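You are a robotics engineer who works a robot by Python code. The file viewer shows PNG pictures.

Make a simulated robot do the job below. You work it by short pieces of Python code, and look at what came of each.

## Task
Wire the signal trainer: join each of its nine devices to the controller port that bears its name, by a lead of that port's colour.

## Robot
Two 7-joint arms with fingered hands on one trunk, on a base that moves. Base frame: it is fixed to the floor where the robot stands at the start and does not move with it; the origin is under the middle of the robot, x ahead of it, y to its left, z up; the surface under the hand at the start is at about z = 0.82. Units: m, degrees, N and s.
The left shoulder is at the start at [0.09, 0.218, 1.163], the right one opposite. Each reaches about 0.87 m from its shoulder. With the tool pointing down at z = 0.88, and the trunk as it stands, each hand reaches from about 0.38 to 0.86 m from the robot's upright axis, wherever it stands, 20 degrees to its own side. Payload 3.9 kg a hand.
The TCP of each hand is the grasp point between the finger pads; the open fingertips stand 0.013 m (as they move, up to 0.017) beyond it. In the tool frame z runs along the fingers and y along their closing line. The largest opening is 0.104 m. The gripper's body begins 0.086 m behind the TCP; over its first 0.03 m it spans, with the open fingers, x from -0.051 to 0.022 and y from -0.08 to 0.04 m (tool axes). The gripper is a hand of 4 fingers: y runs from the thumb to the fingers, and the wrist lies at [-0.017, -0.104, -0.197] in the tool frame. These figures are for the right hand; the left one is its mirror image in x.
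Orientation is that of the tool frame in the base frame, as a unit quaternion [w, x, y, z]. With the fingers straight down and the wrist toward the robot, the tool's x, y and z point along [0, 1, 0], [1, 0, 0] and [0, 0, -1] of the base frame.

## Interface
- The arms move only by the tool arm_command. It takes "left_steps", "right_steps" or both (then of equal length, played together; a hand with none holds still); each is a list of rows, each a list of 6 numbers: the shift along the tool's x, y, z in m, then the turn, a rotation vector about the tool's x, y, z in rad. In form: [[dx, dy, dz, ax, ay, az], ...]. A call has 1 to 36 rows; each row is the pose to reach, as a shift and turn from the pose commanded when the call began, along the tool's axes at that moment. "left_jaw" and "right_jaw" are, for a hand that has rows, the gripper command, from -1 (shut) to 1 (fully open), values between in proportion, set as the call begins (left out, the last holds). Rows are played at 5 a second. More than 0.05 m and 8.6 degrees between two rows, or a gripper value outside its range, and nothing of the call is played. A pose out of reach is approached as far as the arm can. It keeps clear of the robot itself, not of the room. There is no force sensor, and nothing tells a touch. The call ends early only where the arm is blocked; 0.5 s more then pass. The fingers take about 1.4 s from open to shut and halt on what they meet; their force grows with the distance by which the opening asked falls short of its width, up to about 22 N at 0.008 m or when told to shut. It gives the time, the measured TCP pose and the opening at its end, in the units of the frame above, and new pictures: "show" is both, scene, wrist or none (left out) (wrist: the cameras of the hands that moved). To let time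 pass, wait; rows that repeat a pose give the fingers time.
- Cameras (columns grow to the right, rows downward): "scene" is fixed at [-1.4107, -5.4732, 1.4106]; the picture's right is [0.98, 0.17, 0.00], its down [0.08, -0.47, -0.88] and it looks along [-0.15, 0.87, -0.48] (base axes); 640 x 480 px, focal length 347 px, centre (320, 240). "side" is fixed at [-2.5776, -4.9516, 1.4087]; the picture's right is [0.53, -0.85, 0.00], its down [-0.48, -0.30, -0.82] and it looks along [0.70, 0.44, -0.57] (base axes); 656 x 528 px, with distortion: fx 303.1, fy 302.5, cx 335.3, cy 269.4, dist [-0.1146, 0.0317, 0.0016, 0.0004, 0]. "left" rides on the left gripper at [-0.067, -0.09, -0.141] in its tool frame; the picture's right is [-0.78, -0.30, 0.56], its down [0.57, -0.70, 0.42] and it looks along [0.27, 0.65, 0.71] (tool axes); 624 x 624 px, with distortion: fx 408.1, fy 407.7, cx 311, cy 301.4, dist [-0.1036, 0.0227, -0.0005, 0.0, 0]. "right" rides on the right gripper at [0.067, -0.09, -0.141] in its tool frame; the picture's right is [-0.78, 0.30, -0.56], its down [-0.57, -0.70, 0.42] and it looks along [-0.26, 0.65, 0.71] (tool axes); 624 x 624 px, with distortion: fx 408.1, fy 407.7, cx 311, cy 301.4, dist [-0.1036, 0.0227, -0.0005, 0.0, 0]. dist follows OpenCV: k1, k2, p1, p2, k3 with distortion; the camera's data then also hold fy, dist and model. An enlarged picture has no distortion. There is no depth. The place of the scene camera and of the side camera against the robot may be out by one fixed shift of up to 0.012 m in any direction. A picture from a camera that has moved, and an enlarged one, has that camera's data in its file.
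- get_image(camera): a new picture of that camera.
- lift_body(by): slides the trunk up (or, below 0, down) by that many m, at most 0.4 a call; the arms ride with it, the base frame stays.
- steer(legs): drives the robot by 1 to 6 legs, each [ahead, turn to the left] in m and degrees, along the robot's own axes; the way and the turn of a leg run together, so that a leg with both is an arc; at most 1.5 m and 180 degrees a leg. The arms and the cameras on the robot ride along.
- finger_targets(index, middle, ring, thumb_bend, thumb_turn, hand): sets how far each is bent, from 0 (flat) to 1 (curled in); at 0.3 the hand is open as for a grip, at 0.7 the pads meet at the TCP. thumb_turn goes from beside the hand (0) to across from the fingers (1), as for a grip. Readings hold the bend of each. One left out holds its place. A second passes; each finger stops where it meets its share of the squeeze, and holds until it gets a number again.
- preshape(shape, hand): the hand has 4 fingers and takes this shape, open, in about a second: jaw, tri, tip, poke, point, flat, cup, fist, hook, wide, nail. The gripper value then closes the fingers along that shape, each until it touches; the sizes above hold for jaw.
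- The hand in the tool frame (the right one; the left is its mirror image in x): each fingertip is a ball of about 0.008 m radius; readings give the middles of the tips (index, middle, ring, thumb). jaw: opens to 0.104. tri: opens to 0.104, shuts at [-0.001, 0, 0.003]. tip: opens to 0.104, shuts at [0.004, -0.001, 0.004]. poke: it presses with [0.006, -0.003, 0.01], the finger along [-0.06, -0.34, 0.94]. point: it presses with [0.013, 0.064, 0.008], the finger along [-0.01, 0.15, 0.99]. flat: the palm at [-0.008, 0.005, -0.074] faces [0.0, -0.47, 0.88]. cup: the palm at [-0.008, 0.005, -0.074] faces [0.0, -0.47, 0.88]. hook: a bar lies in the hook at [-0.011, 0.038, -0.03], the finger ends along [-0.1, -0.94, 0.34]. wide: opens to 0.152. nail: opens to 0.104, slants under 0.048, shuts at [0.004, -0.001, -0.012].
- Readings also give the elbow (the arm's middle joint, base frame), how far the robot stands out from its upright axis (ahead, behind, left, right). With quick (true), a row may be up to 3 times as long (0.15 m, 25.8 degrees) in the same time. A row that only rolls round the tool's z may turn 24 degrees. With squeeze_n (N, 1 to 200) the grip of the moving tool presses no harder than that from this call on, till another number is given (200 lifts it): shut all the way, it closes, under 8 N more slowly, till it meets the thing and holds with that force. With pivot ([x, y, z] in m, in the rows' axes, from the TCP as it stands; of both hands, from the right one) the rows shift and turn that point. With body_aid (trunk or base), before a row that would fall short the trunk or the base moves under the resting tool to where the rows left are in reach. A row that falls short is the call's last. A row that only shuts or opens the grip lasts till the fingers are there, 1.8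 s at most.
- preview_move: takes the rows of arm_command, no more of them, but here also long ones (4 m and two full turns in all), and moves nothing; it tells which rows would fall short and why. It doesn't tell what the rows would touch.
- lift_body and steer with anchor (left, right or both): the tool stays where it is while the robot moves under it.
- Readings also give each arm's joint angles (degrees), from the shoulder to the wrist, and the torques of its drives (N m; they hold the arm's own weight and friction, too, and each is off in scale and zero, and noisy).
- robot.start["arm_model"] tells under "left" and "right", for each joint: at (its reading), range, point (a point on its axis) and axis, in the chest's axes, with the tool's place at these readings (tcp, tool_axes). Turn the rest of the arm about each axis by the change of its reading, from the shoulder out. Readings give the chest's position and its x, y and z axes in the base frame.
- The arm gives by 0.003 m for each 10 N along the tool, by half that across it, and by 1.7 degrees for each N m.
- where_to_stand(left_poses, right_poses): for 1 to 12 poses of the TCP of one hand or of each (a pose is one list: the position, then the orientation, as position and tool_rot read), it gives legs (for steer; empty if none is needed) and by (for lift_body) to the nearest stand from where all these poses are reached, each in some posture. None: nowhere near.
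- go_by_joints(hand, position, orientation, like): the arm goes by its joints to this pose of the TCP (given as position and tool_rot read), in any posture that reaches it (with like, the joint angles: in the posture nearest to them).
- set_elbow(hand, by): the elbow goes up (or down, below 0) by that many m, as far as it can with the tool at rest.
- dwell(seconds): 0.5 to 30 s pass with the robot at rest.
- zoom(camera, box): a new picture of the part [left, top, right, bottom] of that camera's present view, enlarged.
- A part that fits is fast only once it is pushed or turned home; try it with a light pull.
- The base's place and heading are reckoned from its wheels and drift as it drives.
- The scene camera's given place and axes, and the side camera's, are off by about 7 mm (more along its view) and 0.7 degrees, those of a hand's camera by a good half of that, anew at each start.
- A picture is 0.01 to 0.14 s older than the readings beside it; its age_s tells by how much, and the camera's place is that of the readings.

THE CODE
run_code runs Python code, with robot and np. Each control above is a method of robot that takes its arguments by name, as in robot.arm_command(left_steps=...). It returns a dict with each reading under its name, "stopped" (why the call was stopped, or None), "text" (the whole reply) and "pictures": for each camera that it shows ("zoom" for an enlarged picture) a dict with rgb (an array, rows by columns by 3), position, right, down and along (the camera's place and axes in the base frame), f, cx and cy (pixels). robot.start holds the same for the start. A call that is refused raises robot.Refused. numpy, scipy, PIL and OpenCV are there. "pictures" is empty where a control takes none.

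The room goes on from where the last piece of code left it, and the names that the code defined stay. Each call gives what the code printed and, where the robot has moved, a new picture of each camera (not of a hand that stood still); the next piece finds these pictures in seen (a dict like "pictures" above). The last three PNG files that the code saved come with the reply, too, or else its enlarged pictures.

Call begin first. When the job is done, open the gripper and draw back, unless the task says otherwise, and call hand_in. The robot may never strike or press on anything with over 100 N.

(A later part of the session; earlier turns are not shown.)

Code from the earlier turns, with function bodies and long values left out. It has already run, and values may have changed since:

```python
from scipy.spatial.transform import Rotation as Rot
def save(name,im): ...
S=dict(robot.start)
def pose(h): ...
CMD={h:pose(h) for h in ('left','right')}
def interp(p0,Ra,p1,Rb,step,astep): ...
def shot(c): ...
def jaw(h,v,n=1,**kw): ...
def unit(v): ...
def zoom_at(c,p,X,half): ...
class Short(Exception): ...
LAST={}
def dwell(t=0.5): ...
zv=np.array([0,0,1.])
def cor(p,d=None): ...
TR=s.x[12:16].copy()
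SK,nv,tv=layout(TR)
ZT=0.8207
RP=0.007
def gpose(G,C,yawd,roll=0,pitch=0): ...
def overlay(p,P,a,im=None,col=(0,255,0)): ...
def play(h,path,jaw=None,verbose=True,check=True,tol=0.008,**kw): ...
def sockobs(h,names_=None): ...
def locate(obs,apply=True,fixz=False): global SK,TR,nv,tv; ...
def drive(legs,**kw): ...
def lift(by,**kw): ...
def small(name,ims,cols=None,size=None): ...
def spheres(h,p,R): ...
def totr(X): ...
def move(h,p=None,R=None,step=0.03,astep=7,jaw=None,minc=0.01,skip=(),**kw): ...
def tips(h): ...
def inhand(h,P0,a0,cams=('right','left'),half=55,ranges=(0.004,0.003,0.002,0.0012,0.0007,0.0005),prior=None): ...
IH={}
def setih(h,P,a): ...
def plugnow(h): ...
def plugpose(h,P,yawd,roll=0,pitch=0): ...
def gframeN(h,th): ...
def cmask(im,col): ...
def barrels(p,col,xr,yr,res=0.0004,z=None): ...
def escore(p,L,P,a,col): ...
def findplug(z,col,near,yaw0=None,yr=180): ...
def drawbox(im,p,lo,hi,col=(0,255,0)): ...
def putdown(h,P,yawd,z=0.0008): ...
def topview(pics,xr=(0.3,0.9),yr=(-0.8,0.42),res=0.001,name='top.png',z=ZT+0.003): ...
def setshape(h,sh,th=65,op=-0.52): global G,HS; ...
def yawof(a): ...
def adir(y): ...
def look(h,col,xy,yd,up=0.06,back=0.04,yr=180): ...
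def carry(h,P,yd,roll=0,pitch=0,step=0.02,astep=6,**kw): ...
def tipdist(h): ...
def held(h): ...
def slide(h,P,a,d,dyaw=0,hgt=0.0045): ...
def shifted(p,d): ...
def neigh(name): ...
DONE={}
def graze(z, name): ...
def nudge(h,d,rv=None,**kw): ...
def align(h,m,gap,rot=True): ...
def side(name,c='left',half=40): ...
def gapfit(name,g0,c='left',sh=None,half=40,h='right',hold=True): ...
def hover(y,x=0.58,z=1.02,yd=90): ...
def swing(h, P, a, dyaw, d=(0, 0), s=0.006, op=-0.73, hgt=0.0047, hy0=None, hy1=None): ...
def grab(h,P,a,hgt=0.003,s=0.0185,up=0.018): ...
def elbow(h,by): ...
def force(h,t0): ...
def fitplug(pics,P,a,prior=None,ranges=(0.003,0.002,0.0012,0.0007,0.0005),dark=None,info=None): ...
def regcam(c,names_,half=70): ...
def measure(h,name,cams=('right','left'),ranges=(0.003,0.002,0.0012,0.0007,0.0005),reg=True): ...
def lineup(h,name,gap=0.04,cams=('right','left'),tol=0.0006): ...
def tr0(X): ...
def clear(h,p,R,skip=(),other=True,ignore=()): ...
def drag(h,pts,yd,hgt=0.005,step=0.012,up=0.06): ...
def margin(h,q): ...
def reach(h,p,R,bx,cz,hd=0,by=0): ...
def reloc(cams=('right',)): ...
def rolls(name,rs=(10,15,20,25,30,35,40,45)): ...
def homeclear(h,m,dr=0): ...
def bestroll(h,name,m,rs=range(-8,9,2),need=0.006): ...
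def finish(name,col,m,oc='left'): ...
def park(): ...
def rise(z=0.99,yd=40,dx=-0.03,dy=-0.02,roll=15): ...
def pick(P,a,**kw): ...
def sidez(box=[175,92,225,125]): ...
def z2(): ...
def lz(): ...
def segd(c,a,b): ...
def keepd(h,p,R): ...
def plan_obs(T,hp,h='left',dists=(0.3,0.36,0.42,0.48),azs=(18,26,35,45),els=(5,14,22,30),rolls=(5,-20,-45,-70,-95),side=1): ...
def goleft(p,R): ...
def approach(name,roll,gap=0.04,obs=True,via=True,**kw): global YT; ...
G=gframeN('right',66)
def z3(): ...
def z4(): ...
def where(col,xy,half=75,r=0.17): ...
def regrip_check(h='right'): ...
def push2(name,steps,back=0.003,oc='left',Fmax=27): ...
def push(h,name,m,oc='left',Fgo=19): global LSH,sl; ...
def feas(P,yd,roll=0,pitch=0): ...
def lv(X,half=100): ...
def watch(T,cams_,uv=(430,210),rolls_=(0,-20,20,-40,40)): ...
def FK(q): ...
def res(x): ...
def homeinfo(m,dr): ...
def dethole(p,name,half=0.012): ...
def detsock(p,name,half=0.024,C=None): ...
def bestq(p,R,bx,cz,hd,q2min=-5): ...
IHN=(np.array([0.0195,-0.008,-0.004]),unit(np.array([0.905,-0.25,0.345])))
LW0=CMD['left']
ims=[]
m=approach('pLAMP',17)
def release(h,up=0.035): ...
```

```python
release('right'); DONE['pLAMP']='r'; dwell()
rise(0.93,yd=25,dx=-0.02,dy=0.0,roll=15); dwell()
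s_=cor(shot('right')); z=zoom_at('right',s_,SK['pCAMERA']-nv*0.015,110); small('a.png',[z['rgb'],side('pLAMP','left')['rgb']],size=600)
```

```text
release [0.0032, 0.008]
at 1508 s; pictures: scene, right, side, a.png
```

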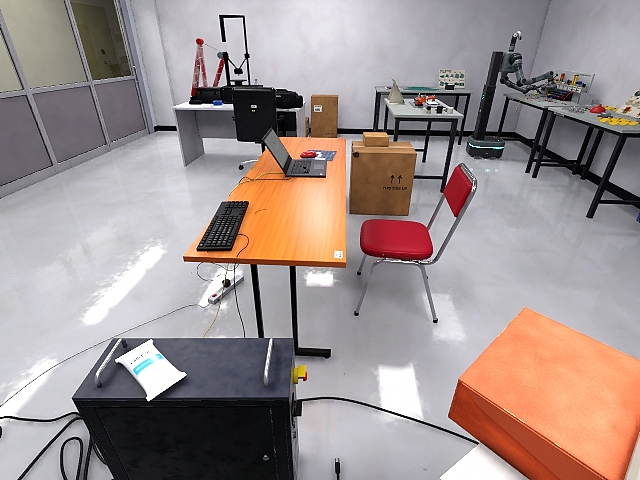

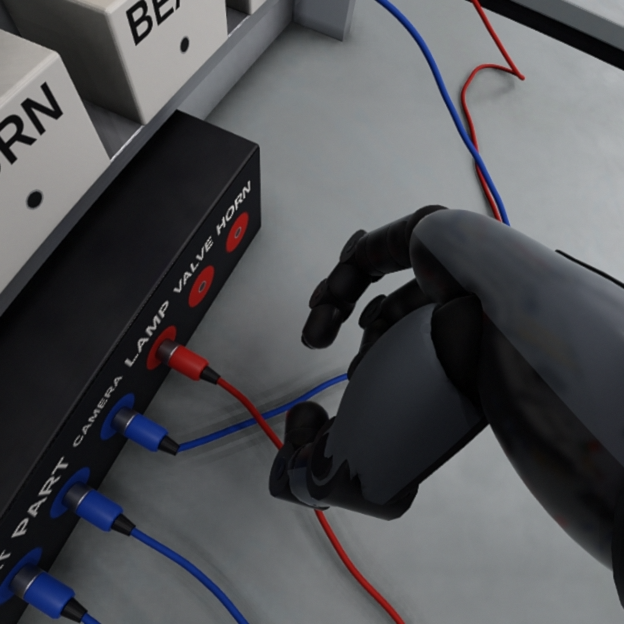

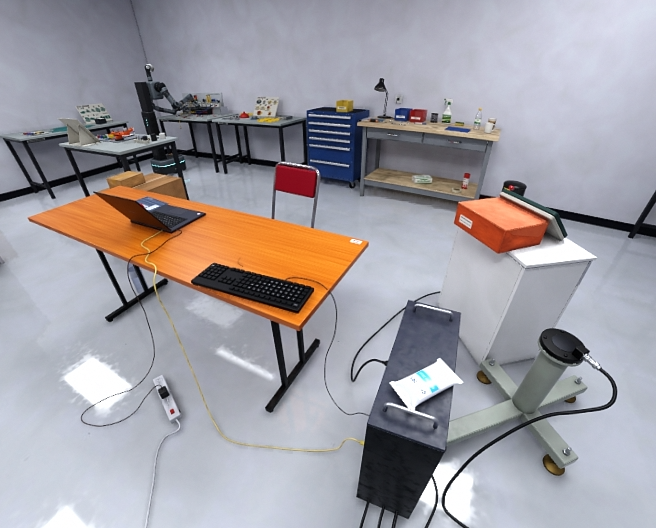

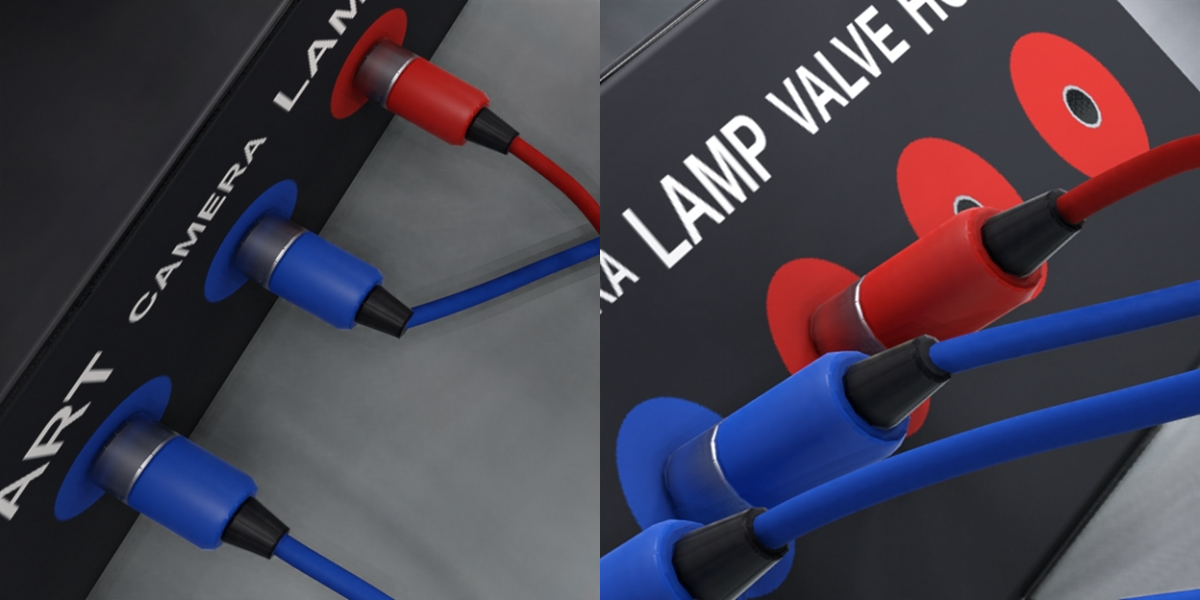

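```python
goleft(*LW0)
sh=[hover(-0.38,0.64,0.98,65),hover(-0.54,0.60,0.96,90)]; print(S['right_joint angles'])
sh.append(hover(-0.60,0.56,0.95,100)); print(S['right_joint angles'])
topview(sh,xr=(0.38,0.82),yr=(-0.8,-0.15),res=0.0006)
for yd in (100,115,130): print(yd,reach('right',*gpose(G,[0.61,-0.48,ZT+RP],yd),0.12,1.285,-1))
```

```text
[-11.4, 59.5, 14.2, 92.3, 82.7, -56.7, 8.2]
[-7.0, 60.8, 18.2, 75.3, 94.7, -68.3, -16.9]
100 (array([ 28,  80, -83,  71,  13,  26, 103]), array([ 0.27, -0.5 ,  1.23]))
115 (array([  7,  54,  -7,  67,  96, -59, -30]), array([ 0.24, -0.45,  1.12]))
130 (array([ 18,  52, -11,  53,  99, -72, -47]), array([ 0.29, -0.44,  1.12]))
at 1517 s; pictures: scene, right, left, side, top.png
```

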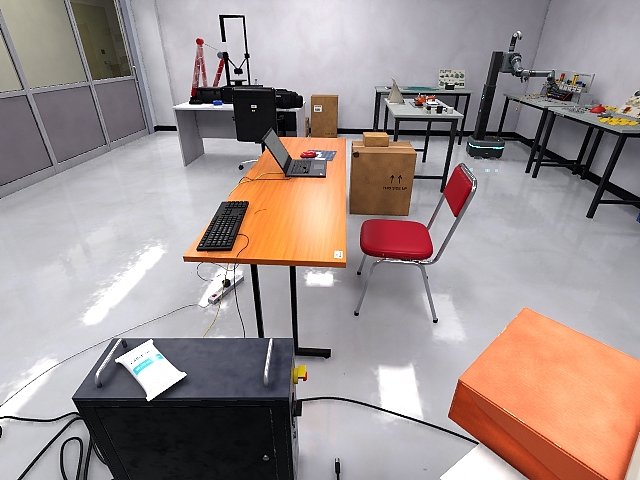

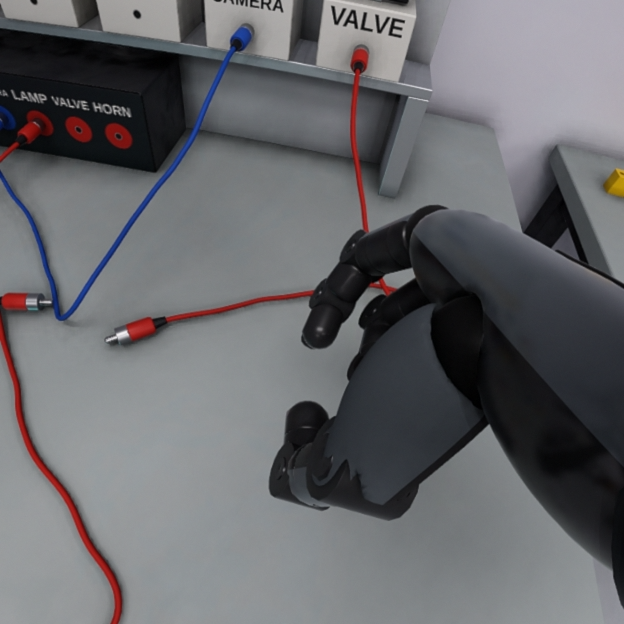

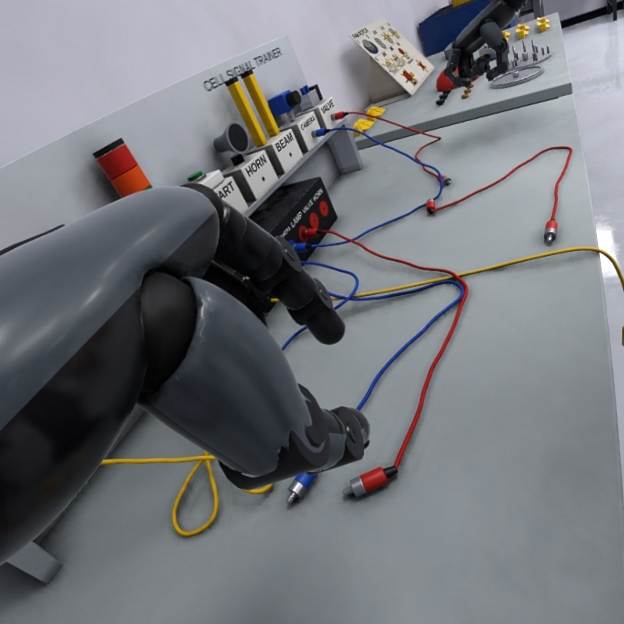

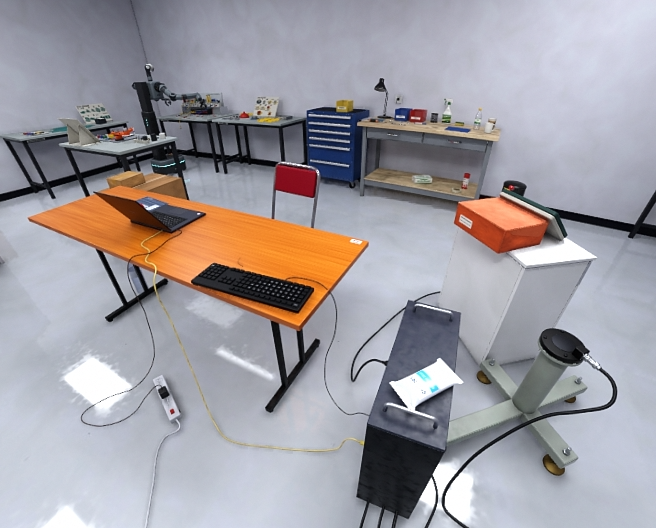

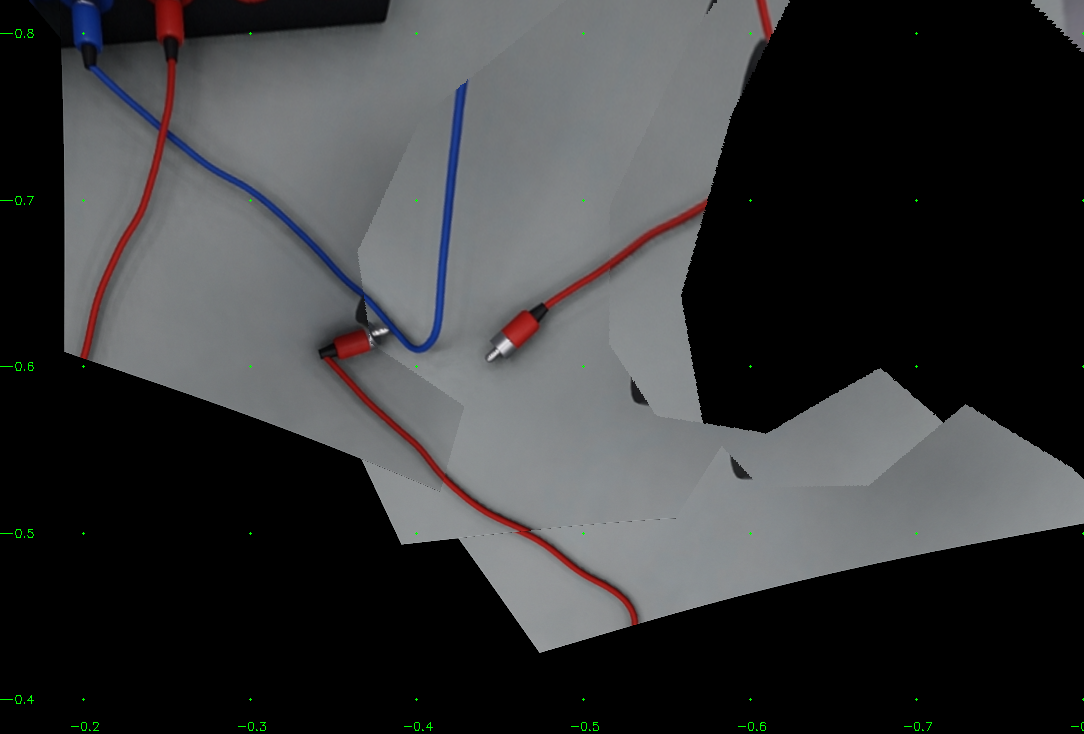

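```python
print(S['right_shape'],S['right_width'],DONE)
P,a=look('right','r',[0.622,-0.462],108,back=0.05); im1=LAST['look']; print(S['right_joint angles'])
assert abs(yawof(a)-133)<20
pick(P,a); IH['right']=IHN
p,R=CMD['right']; move('right',p+[-0.02,-0.02,0.05],R,step=0.012,verbose=False); dwell(); held('right')
small('a.png',[im1,lv([0.64,-0.47,0.86],80)],size=500); print(S['right_joint angles'])
```

```text
nail 0.025 {'pSTOP': 'y', 'dSTOP': 'y', 'pDOOR': 'y', 'dDOOR': 'y', 'pBEAM': 'y', 'dVALVE': 'r', 'dCAMERA': 'b', 'pSTART': 'b', 'pPART': 'b', 'dPART': 'b', 'pCAMERA': 'b', 'pLAMP': 'r'}
found [ 0.6086 -0.4508  0.8277] yaw 132.8 pitch -0.6 inl 71 76
[8.0, 52.7, 2.5, 70.8, 86.9, -64.2, -18.1]
grab err [-0.3 -0.9 -0.7] w 0.0085 0.0082 tipdist 27.2
[12.4, 54.7, -0.5, 67.0, 94.7, -80.4, -38.8]
at 1528 s; pictures: scene, right, side, a.png
```

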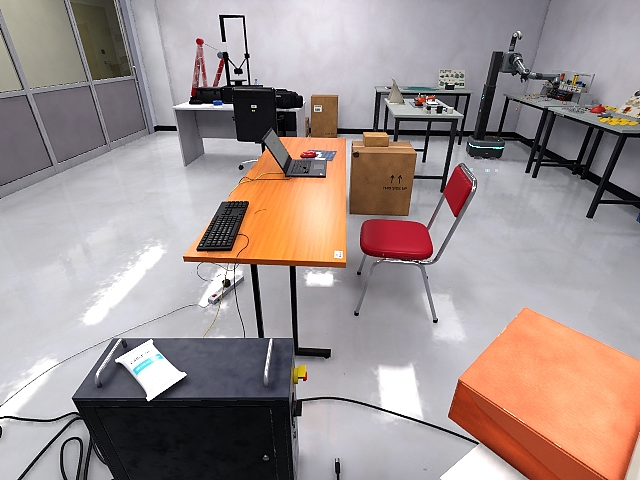

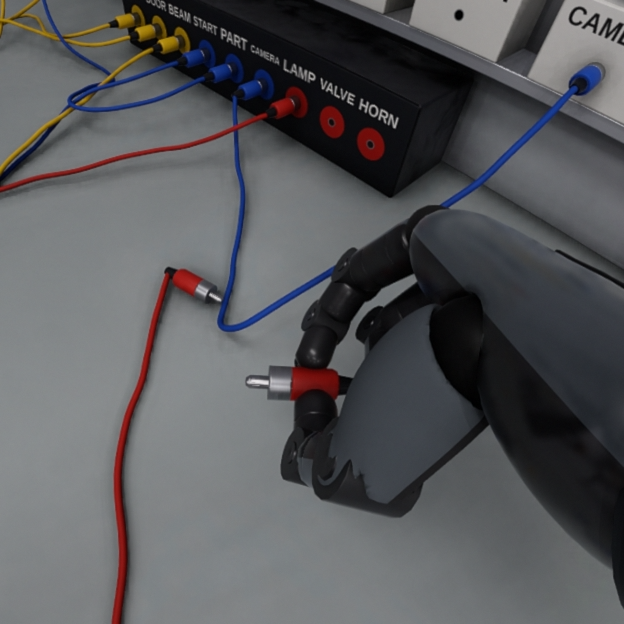

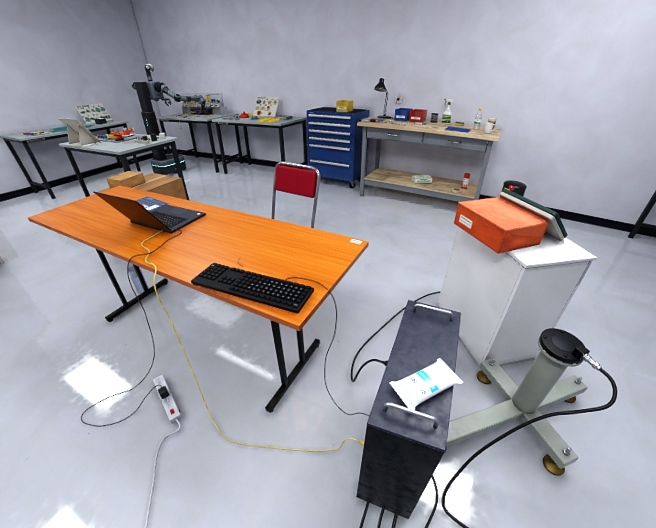

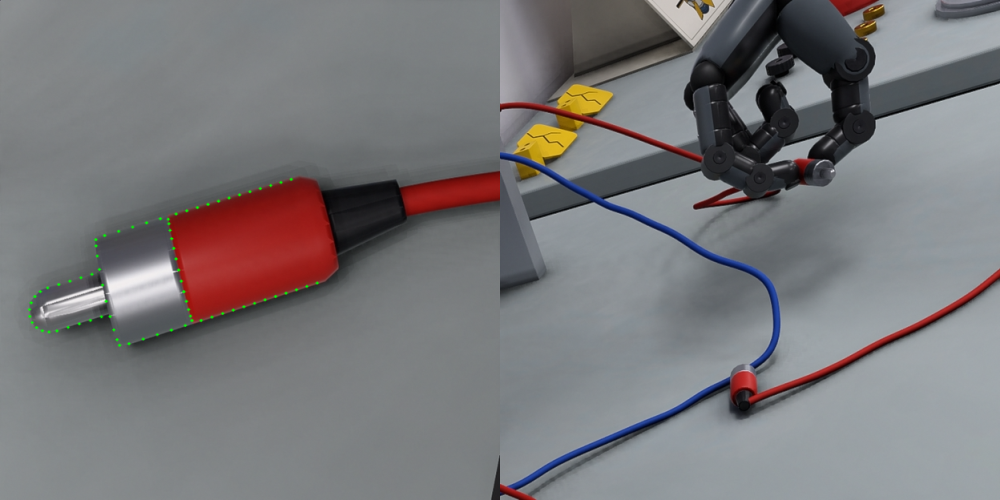

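```python
for P_,yd,ro in (((0.61,-0.48,0.98),95,0),((0.66,-0.39,1.0),55,10),((0.71,-0.315,0.94),22,27)):
    carry('right',P_,yd,roll=ro,step=0.016,astep=5,verbose=False); held('right'); print(S['right_joint angles'])
dwell(); save('b.png',lv([0.7,-0.42,0.86],90))
m=approach('pVALVE',36,els=(14,22,30),azs=(26,35,45)); print(S['right_joint angles'])
print([(d,homeclear('right',m,d)) for d in (-8,-4,0,4,8)])
```

```text
[-11.8, 60.4, 12.3, 102.4, 73.8, -57.3, 14.2]
[-0.1, 55.7, -5.1, 116.5, 35.7, -78.9, 81.2]
[17.4, 38.3, -17.5, 101.2, 30.4, -96.7, 114.7]
right at [ 0.7334 -0.3039  0.8507] err mm [0.5 0.5 0.1] deg [-0.  -0.1  0.1] w 0.0029 q [23.2, 28.8, -18.7, 80.7, 29.6, -87.9, 126.3] elbow z 1.0581
obs [ 1.69  0.42 26.   14.    5.  ] [ 0.7321 -0.0629  0.9291] [ 29.  28. -50.  72. -31.  21.  63.]
tip(depth,right,up) [-41.1   -7.16  -0.09] axis(r,u) [-9.4  4.2] inl 108 td 24.5 tool [ 18.4 -11.9  -3.3] [ 0.836 -0.413  0.361]  r:[-1.7  2.3 -0.2]2 l:[1.2 0.4 1.3]2
tip(depth,right,up) [-40.42   1.16   0.32] axis(r,u) [-0.1 -0.1] inl 109 td 24.5 tool [ 18.6 -13.   -1.9] [ 0.832 -0.417  0.367]  r:[-1.7  1.6  0.1]2 l:[0.3 0.  0.9]2
tip(depth,right,up) [-40.08   0.41  -0.17] axis(r,u) [-0.2 -0.1] inl 108 td 24.5 tool [ 20.4 -11.1  -3.1] [ 0.831 -0.417  0.368]  r:[-2.5  2.8  0.2]2 l:[0.4 0.  0.9]2
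[26.0, 26.8, -18.1, 77.3, 28.7, -93.3, 134.7]
[(-8, (0.0045, 'cam', 'horn')), (-4, (0.0088, 'cam', 'beam')), (0, (0.0053, 'cam', 'beam')), (4, (0.0053, 'cam', 'beam')), (8, (0.0053, 'cam', 'beam'))]
at 1545 s; pictures: scene, right, left, side, b.png, a.png
```

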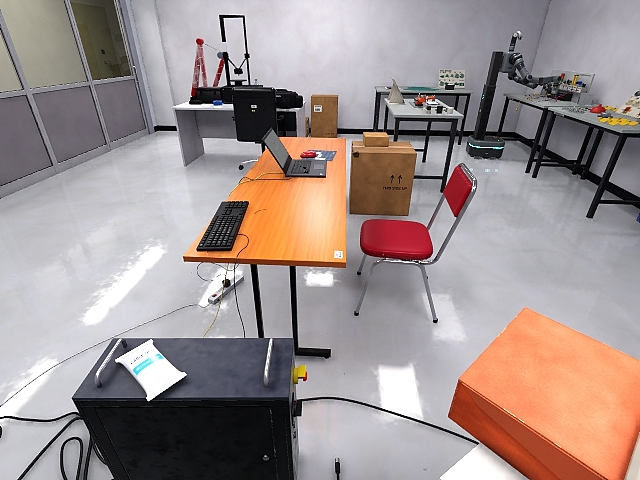

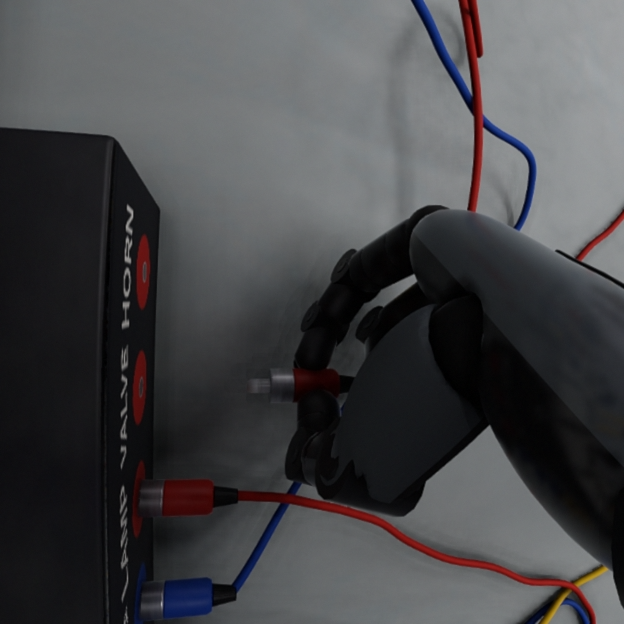

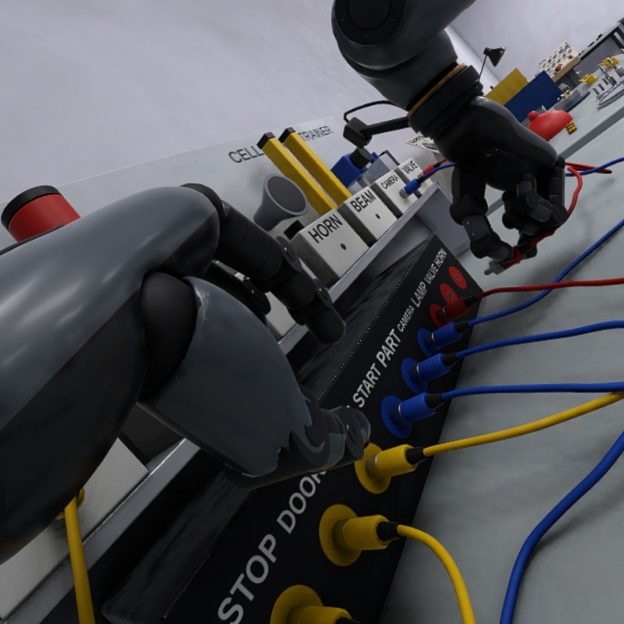

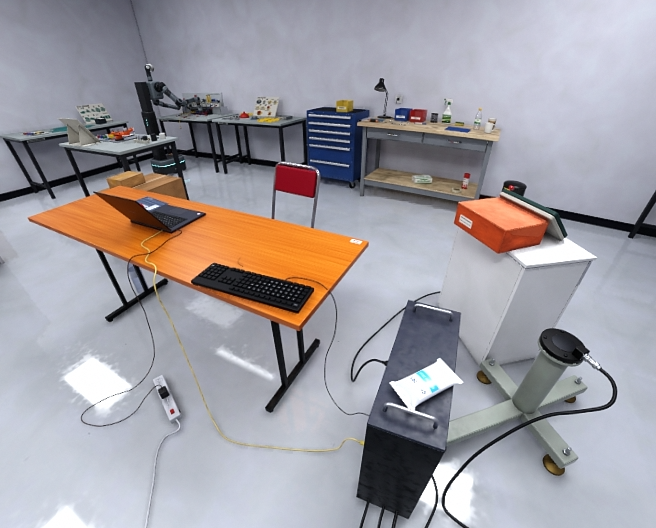

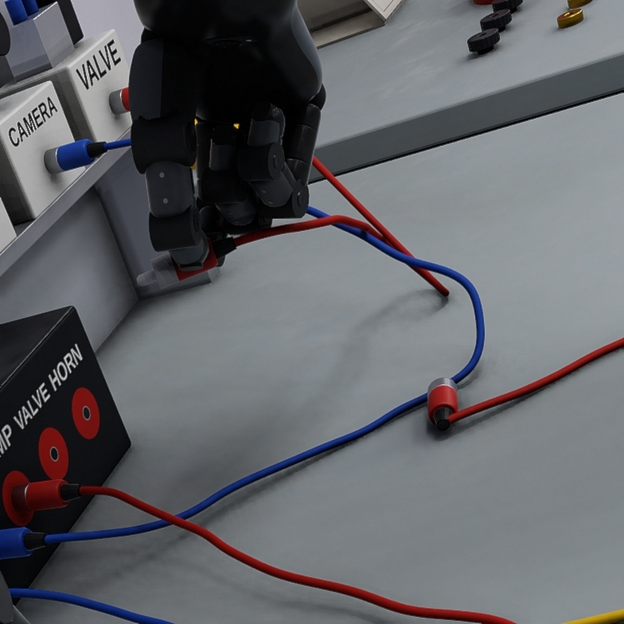

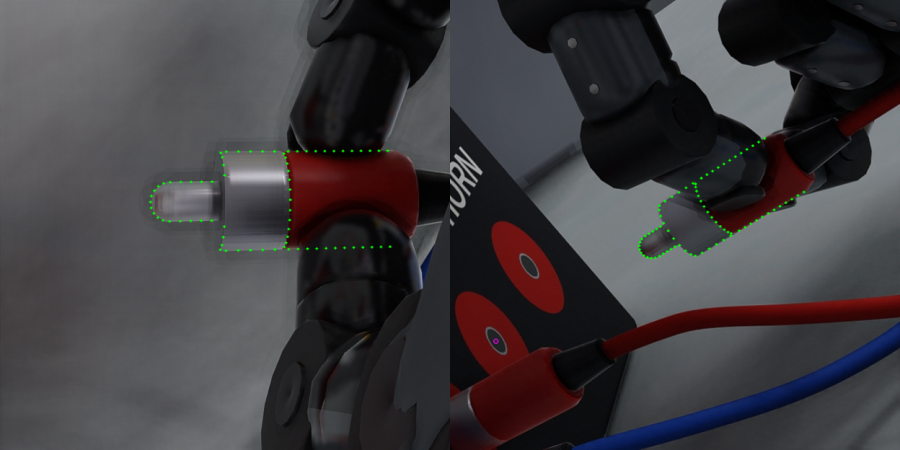

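```python
print(homeinfo(m,0),homeinfo(m,-4))
d=homeinfo(m,-4)[0]['tip_'][0]; print('thumb joint front',d+0.011)
if d+0.011<0.0005: finish('pVALVE','r',m)
```

```text
({'cam': [0.027, 0.166, 0.173], 'tip_': [-0.009, 0.111, 0.03], 'idip': [-0.027, 0.165, -0.011], 'rpip': [-0.068, 0.146, 0.009]}, [37.0, 23.0, -19.0, 60.0, 28.0, -88.0, 131.0], np.float64(0.0001), array([ 0.39, -0.31,  1.09])) ({'cam': [0.027, 0.154, 0.174], 'tip_': [-0.009, 0.109, 0.028], 'idip': [-0.027, 0.166, -0.009], 'rpip': [-0.068, 0.145, 0.01]}, [37.0, 22.0, -21.0, 60.0, 25.0, -89.0, 133.0], np.float64(0.0001), array([ 0.39, -0.31,  1.09]))
thumb joint front 0.002
at 1545 s; pictures: none, as the robot has not moved
```

```python
nudge('right',np.zeros(3),tv*np.radians(2.0)+zv*np.radians(1.0)+nv*np.radians(-4),astep=2,minc=0.002); dwell()
for k in range(4):
    m=measure('right','pVALVE')
    if LAST['regok'] and np.hypot(*m[2][1:])<0.0006: break
    align('right',(m[0],m[1],m[2]*[1,0.7,0.7],m[3],m[4]),0.04,rot=False)
else: raise Short('not lined up')
print(homeclear('right',m),homeinfo(m,0)[0])
F,mv=push('right','pVALVE',m,'left'); print(F,mv)
```

```text
tip(depth,right,up) [-39.93   0.35  -0.71] axis(r,u) [-1.   1.7] inl 104 td 24.5 tool [ 17.7 -10.5  -3. ] [ 0.832 -0.415  0.368]  r:[-0.8  2.3  0.2]2 l:[0.3 0.  0.9]2
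tip(depth,right,up) [-39.94   0.32  -0.76] axis(r,u) [-1.   1.7] inl 105 td 24.5 tool [ 17.7 -10.5  -3. ] [ 0.832 -0.416  0.368]  r:[-0.8  2.3  0.2]2 l:[0.3 0.  0.9]2
tip(depth,right,up) [-39.77  -0.38   0.68] axis(r,u) [-1.1  1.8] inl 106 td 24.5 tool [ 19.4 -10.9  -3. ] [ 0.831 -0.416  0.37 ]  r:[-2.2  2.7  0.1]2 l:[0.3 0.  0.9]2
tip(depth,right,up) [-40.56  -0.14   0.22] axis(r,u) [-1.   1.7] inl 105 td 24.5 tool [ 20.  -10.5  -3.7] [ 0.832 -0.415  0.367]  r:[-2.   3.6 -0.1]2 l:[0.3 0.  0.9]2
(0.0136, 'tmcp', 'ctrl') {'cam': [0.021, 0.154, 0.175], 'tip_': [-0.01, 0.11, 0.028], 'idip': [-0.026, 0.166, -0.01], 'rpip': [-0.068, 0.147, 0.008]}
3.5:1.7 F[ 4  0 -1] | 8.0:3.8 F[ 9 -1 -1] | 12.0:5.3 F[14 -1 -2] | 14.5:7.4 F[17 -1 -3] | 16.0:6.8 F[19 -2 -2] | 17.5:8.0 F[20 -2 -3] | 10.6:7.8 F[ 6 -2 -1] | 8.6:7.5 F[ 1 -3  0] | 6.6:6.1 F[-2 -2  2] | 4.6:5.7 F[-3 -2  2] | 7.1:5.4 F[ 2 -1  0]
-3.0115585868668546 0.00565585529401984
at 1564 s; pictures: scene, right, side, a.png
```

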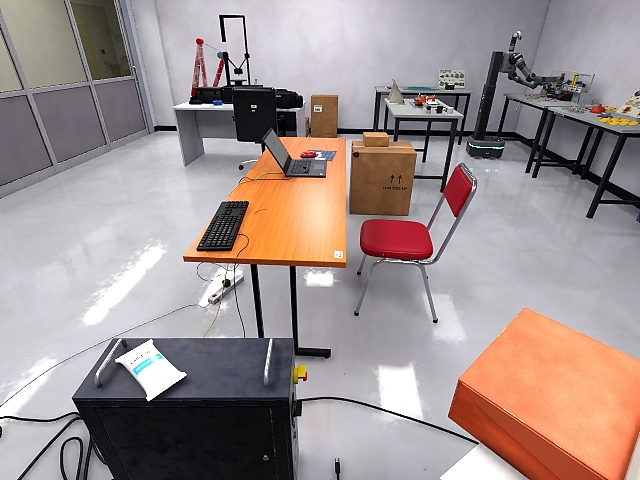

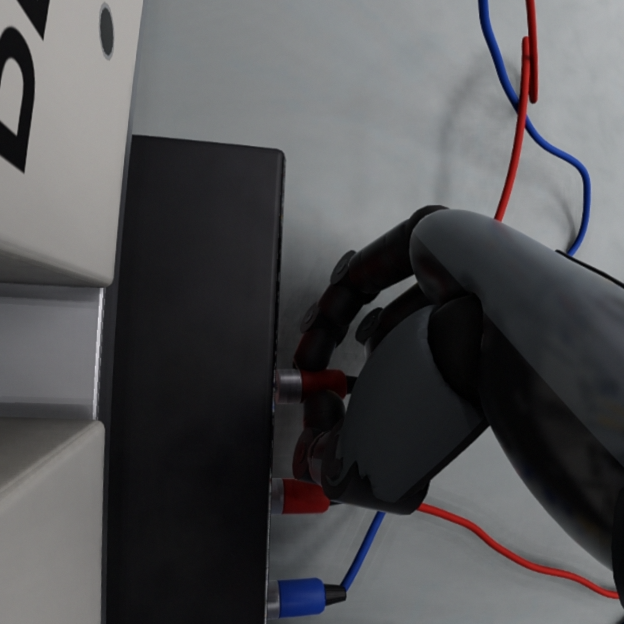

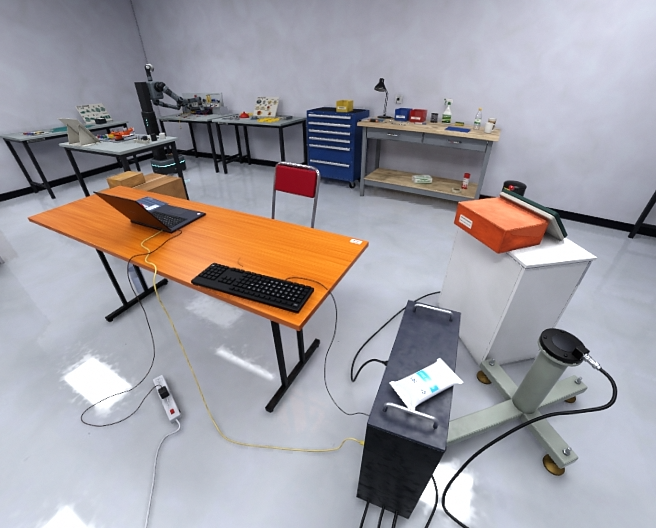

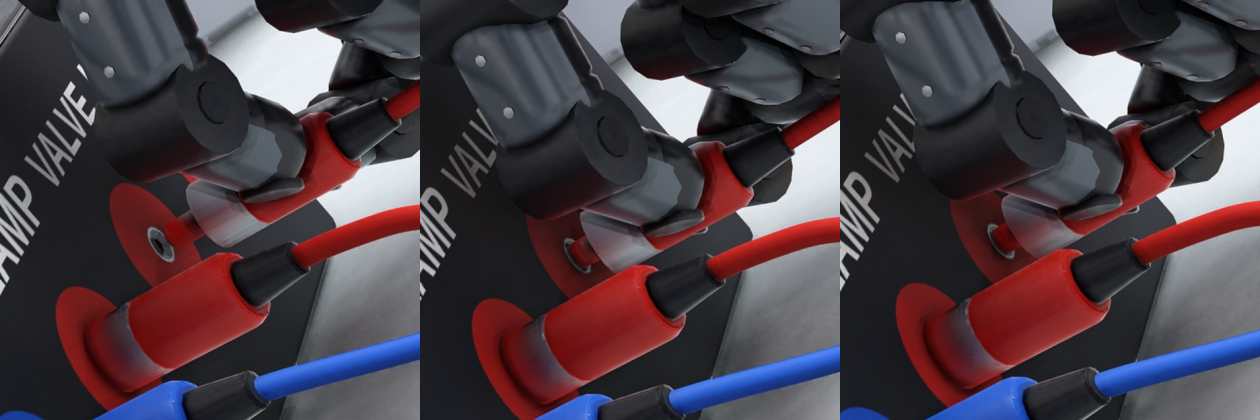

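```python
g=gapfit('pVALVE',0.0055); im0=LAST['gap']
jaw('right',-0.70,squeeze_n=5); dwell(); print('td',tipdist('right'))
g=gapfit('pVALVE',g); s_=cor(shot('right')); z=zoom_at('right',s_,SK['pVALVE']-nv*0.015,70)
small('a.png',[im0,LAST['gap'],z['rgb']],size=450)
```

```text
gap 7.30 mm axis(r,u) [-0.8  2.2] inl 38
td 0.03411407334224398
  gap 8.77 mm axis(r,u) [3.5 2.5] inl 48
at 1566 s; pictures: scene, right, side, a.png
```

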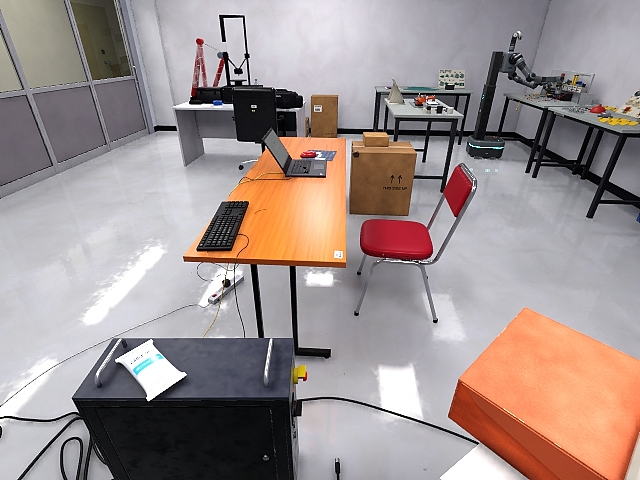

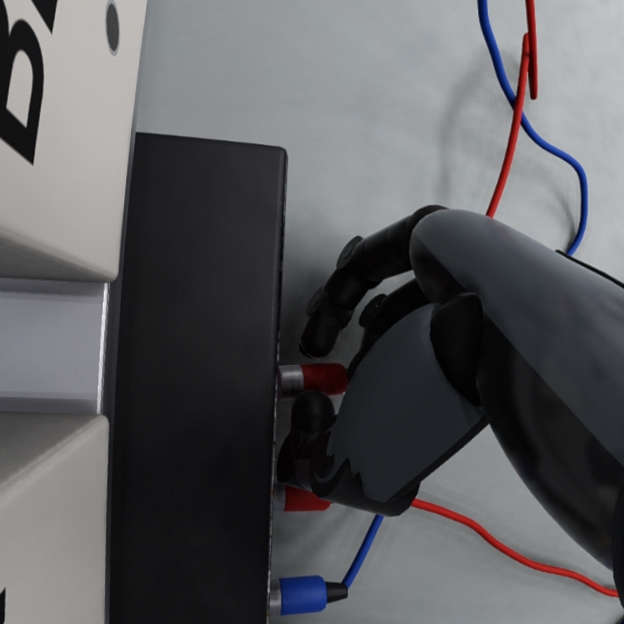

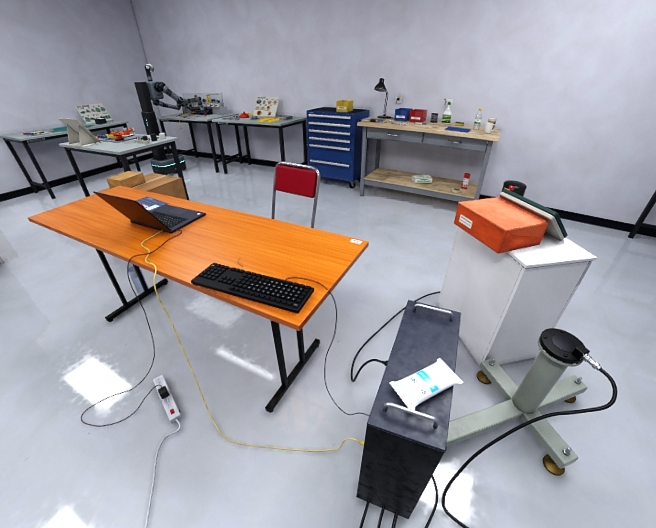

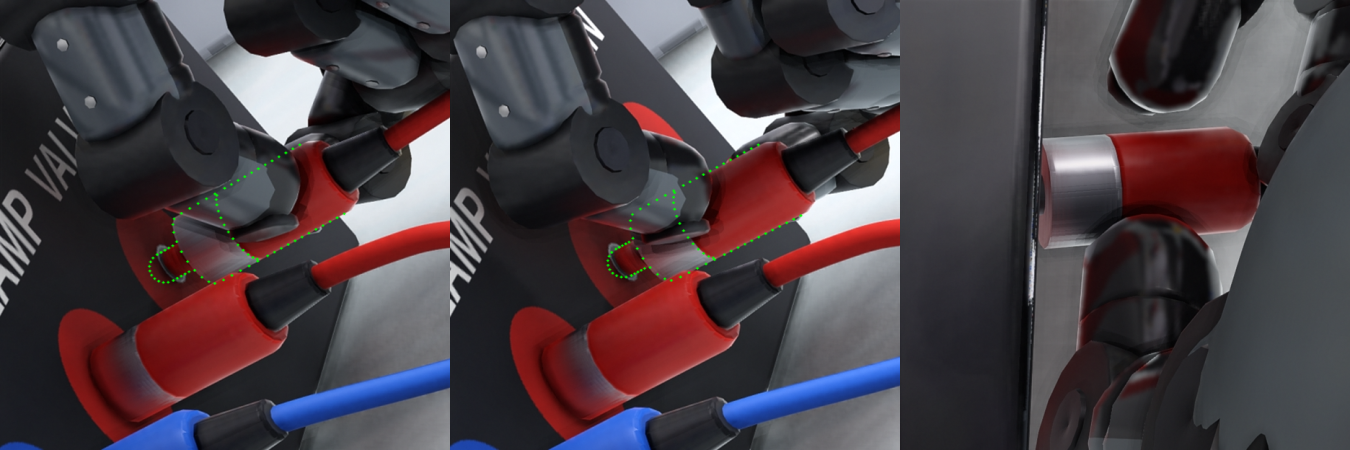

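```python
def fitin(name,g0,hold=True):
    zs=[]
    for c in ('right','left'):
        s_=cor(shot(c)); X=SK[name]-nv*0.015; zs.append(shifted(zoom_at(c,s_,X,max(52,0.032/np.linalg.norm(X-s_['position'])*408)),LAST['sh'][c]))
    t=tips('right')+LAST['sh']['right']; c,r=spheres('right',pose('right')[0]+LAST['sh']['right'],pose('right')[1]); dark=[(t[0],0.0088),(t[3],0.0095),(c[5],0.012),((c[5]+t[3])/2,0.009)] if hold else None
    def prior(P,a):
        X=P+a*(((SK[name]-P)@nv)/(a@nv)); e=totr(X)-totr(SK[name]); return [e[1]/0.0007,e[2]/0.0007,a@tv/0.1,a[2]/0.1]
    best=max((fitplug(zs,SK[name]-nv*g,nv,prior,ranges=(0.003,0.002,0.0012,0.0007,0.0005),dark=dark) for g in (g0-0.002,g0,g0+0.002)),key=lambda r:r[2])
    P,a,i,n=best; print('P',((totr(P)-totr(SK[name]))*1e3).round(1),'axis(r,u)',np.degrees([a@tv,a[2]]).round(1),'inl',i); LAST['fitin']=[overlay(z,P,a) for z in zs]; return P,a
Pv,av=fitin('pVALVE',0.006); small('a.png',LAST['fitin'],size=500)
p,R=pose('right'); p=p+LAST['sh']['right']; print('in tool now',(R.T@(Pv-p)*1e3).round(1),R.T@av, 'shift',LAST['sh'], 'cmd-meas',(CMD['right'][0]-pose('right')[0])*1e3)
```

```text
P [-5.4 -0.4 -0.1] axis(r,u) [-3.4  6.7] inl 63
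in tool now [15.6 -8.9 -3.3] [ 0.8184 -0.4851  0.3082] shift {'right': array([-0.002 ,  0.0036, -0.0001]), 'left': array([0.0003, 0.    , 0.0009])} cmd-meas [-0.6889  1.4969  0.1577]
at 1566 s; pictures: a.png
```

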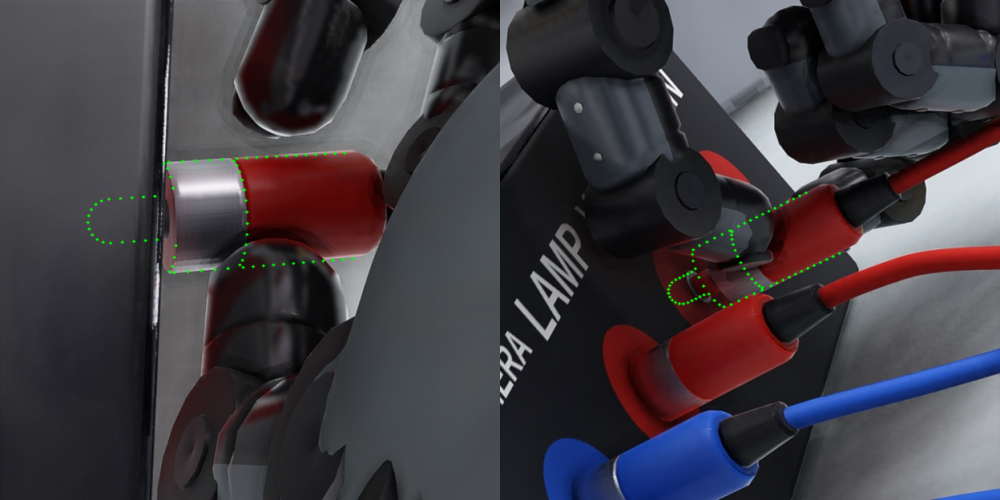

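```python
p,R=pose('right'); pt=p+LAST['sh']['right']; pc,Rc_=CMD['right']
# the plug, expressed in the commanded frame
Pq=pc+Rc_@(R.T@(Pv-pt)); aq=Rc_@(R.T@av); Cq=Pq-aq*0.018
ah=unit(aq+nv); IH['right']=(np.array([0.0205,-0.0078,-0.0032]),unit(np.array([0.89,-0.25,0.38])))
an=Rc_@IH['right'][1]; ax=np.cross(an,ah); Rn=Rot.from_rotvec(unit(ax)*np.arcsin(np.linalg.norm(ax))).as_matrix()@Rc_
pn=Cq-Rn@(IH['right'][0]-IH['right'][1]*0.018)
print('shift',((totr(pn)-totr(pc))*1e3).round(1),'turn',np.degrees(np.linalg.norm(ax)),clear('right',pn,Rn,skip=('itip','ttip'),other=False))
path=interp(pc,Rc_,pn,Rn,0.002,2.5); print(min(clear('right',a_,b_,other=False) for a_,b_ in path))
play('right',path); dwell()
Pv,av=fitin('pVALVE',0.0055); ims=LAST['fitin']; p,R=pose('right'); p=p+LAST['sh']['right']; print('in tool now',(R.T@(Pv-p)*1e3).round(1),R.T@av)
small('a.png',ims,size=500)
```

```text
shift [-3.1  0.2 -3.3] turn 11.164973150440666 (0.0123, 'tip_', 'ctrl')
(0.0035, 'tip_', 'ctrl')
right at [ 0.7759 -0.3041  0.8467] err mm [-2.3 -0.4 -1.8] deg [ 0.  -0.1 -0.1] w 0.0173 q [28.3, 27.7, -22.5, 72.6, 26.1, -79.8, 127.4] elbow z 1.0694
P [-7.3 -0.3 -1.1] axis(r,u) [-5.6  5.7] inl 87
in tool now [21.8 -8.  -4.3] [ 0.8669 -0.3255  0.3775]
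at 1568 s; pictures: scene, right, side, a.png
```

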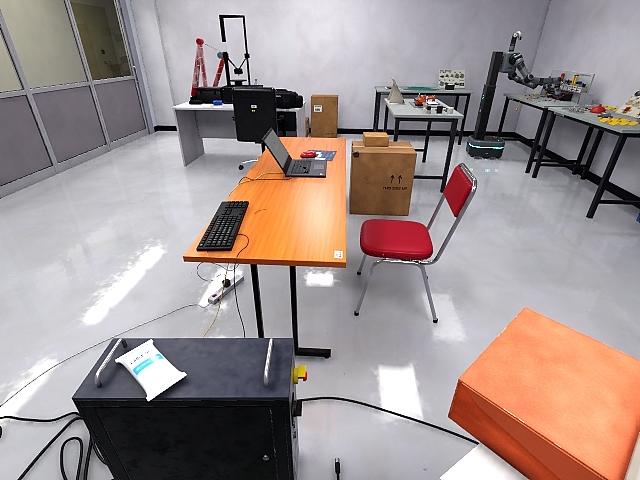

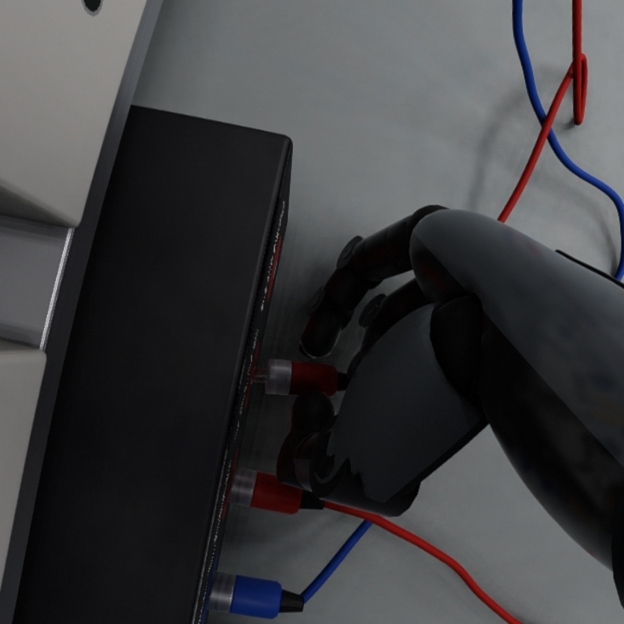

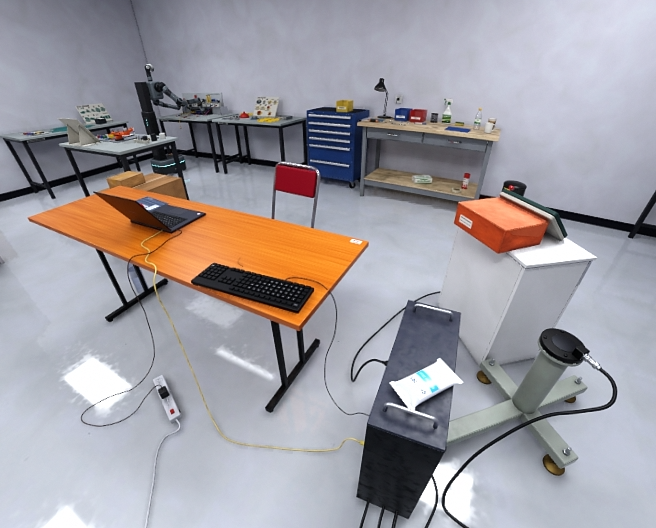

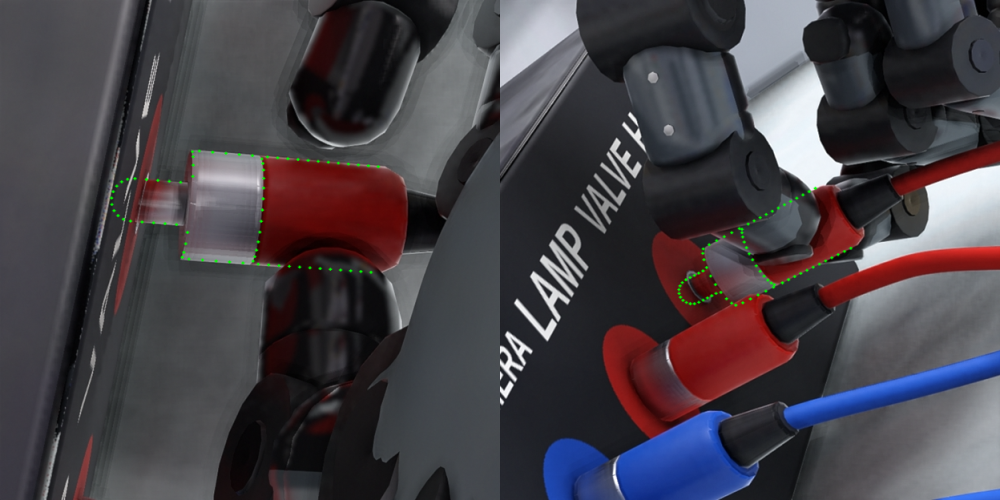

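```python
nudge('right',nv*0.0013,minc=None); dwell()
jaw('right',-1,squeeze_n=5); print('td',tipdist('right')); held('right'); jaw('right',-1,squeeze_n=22); dwell(); held('right')
Pv,av=fitin('pVALVE',0.006); ims=LAST['fitin']; p,R=pose('right'); p=p+LAST['sh']['right']; print('in tool now',(R.T@(Pv-p)*1e3).round(1),R.T@av,'td',tipdist('right'))
small('a.png',ims,size=500)
```

```text
td 0.024050155924650506
P [-4.9 -1.  -0.3] axis(r,u) [-4.3  8. ] inl 67
in tool now [21.5 -8.8 -3.2] [ 0.8824 -0.33    0.3355] td 0.02417064335097433
at 1572 s; pictures: scene, right, side, a.png
```

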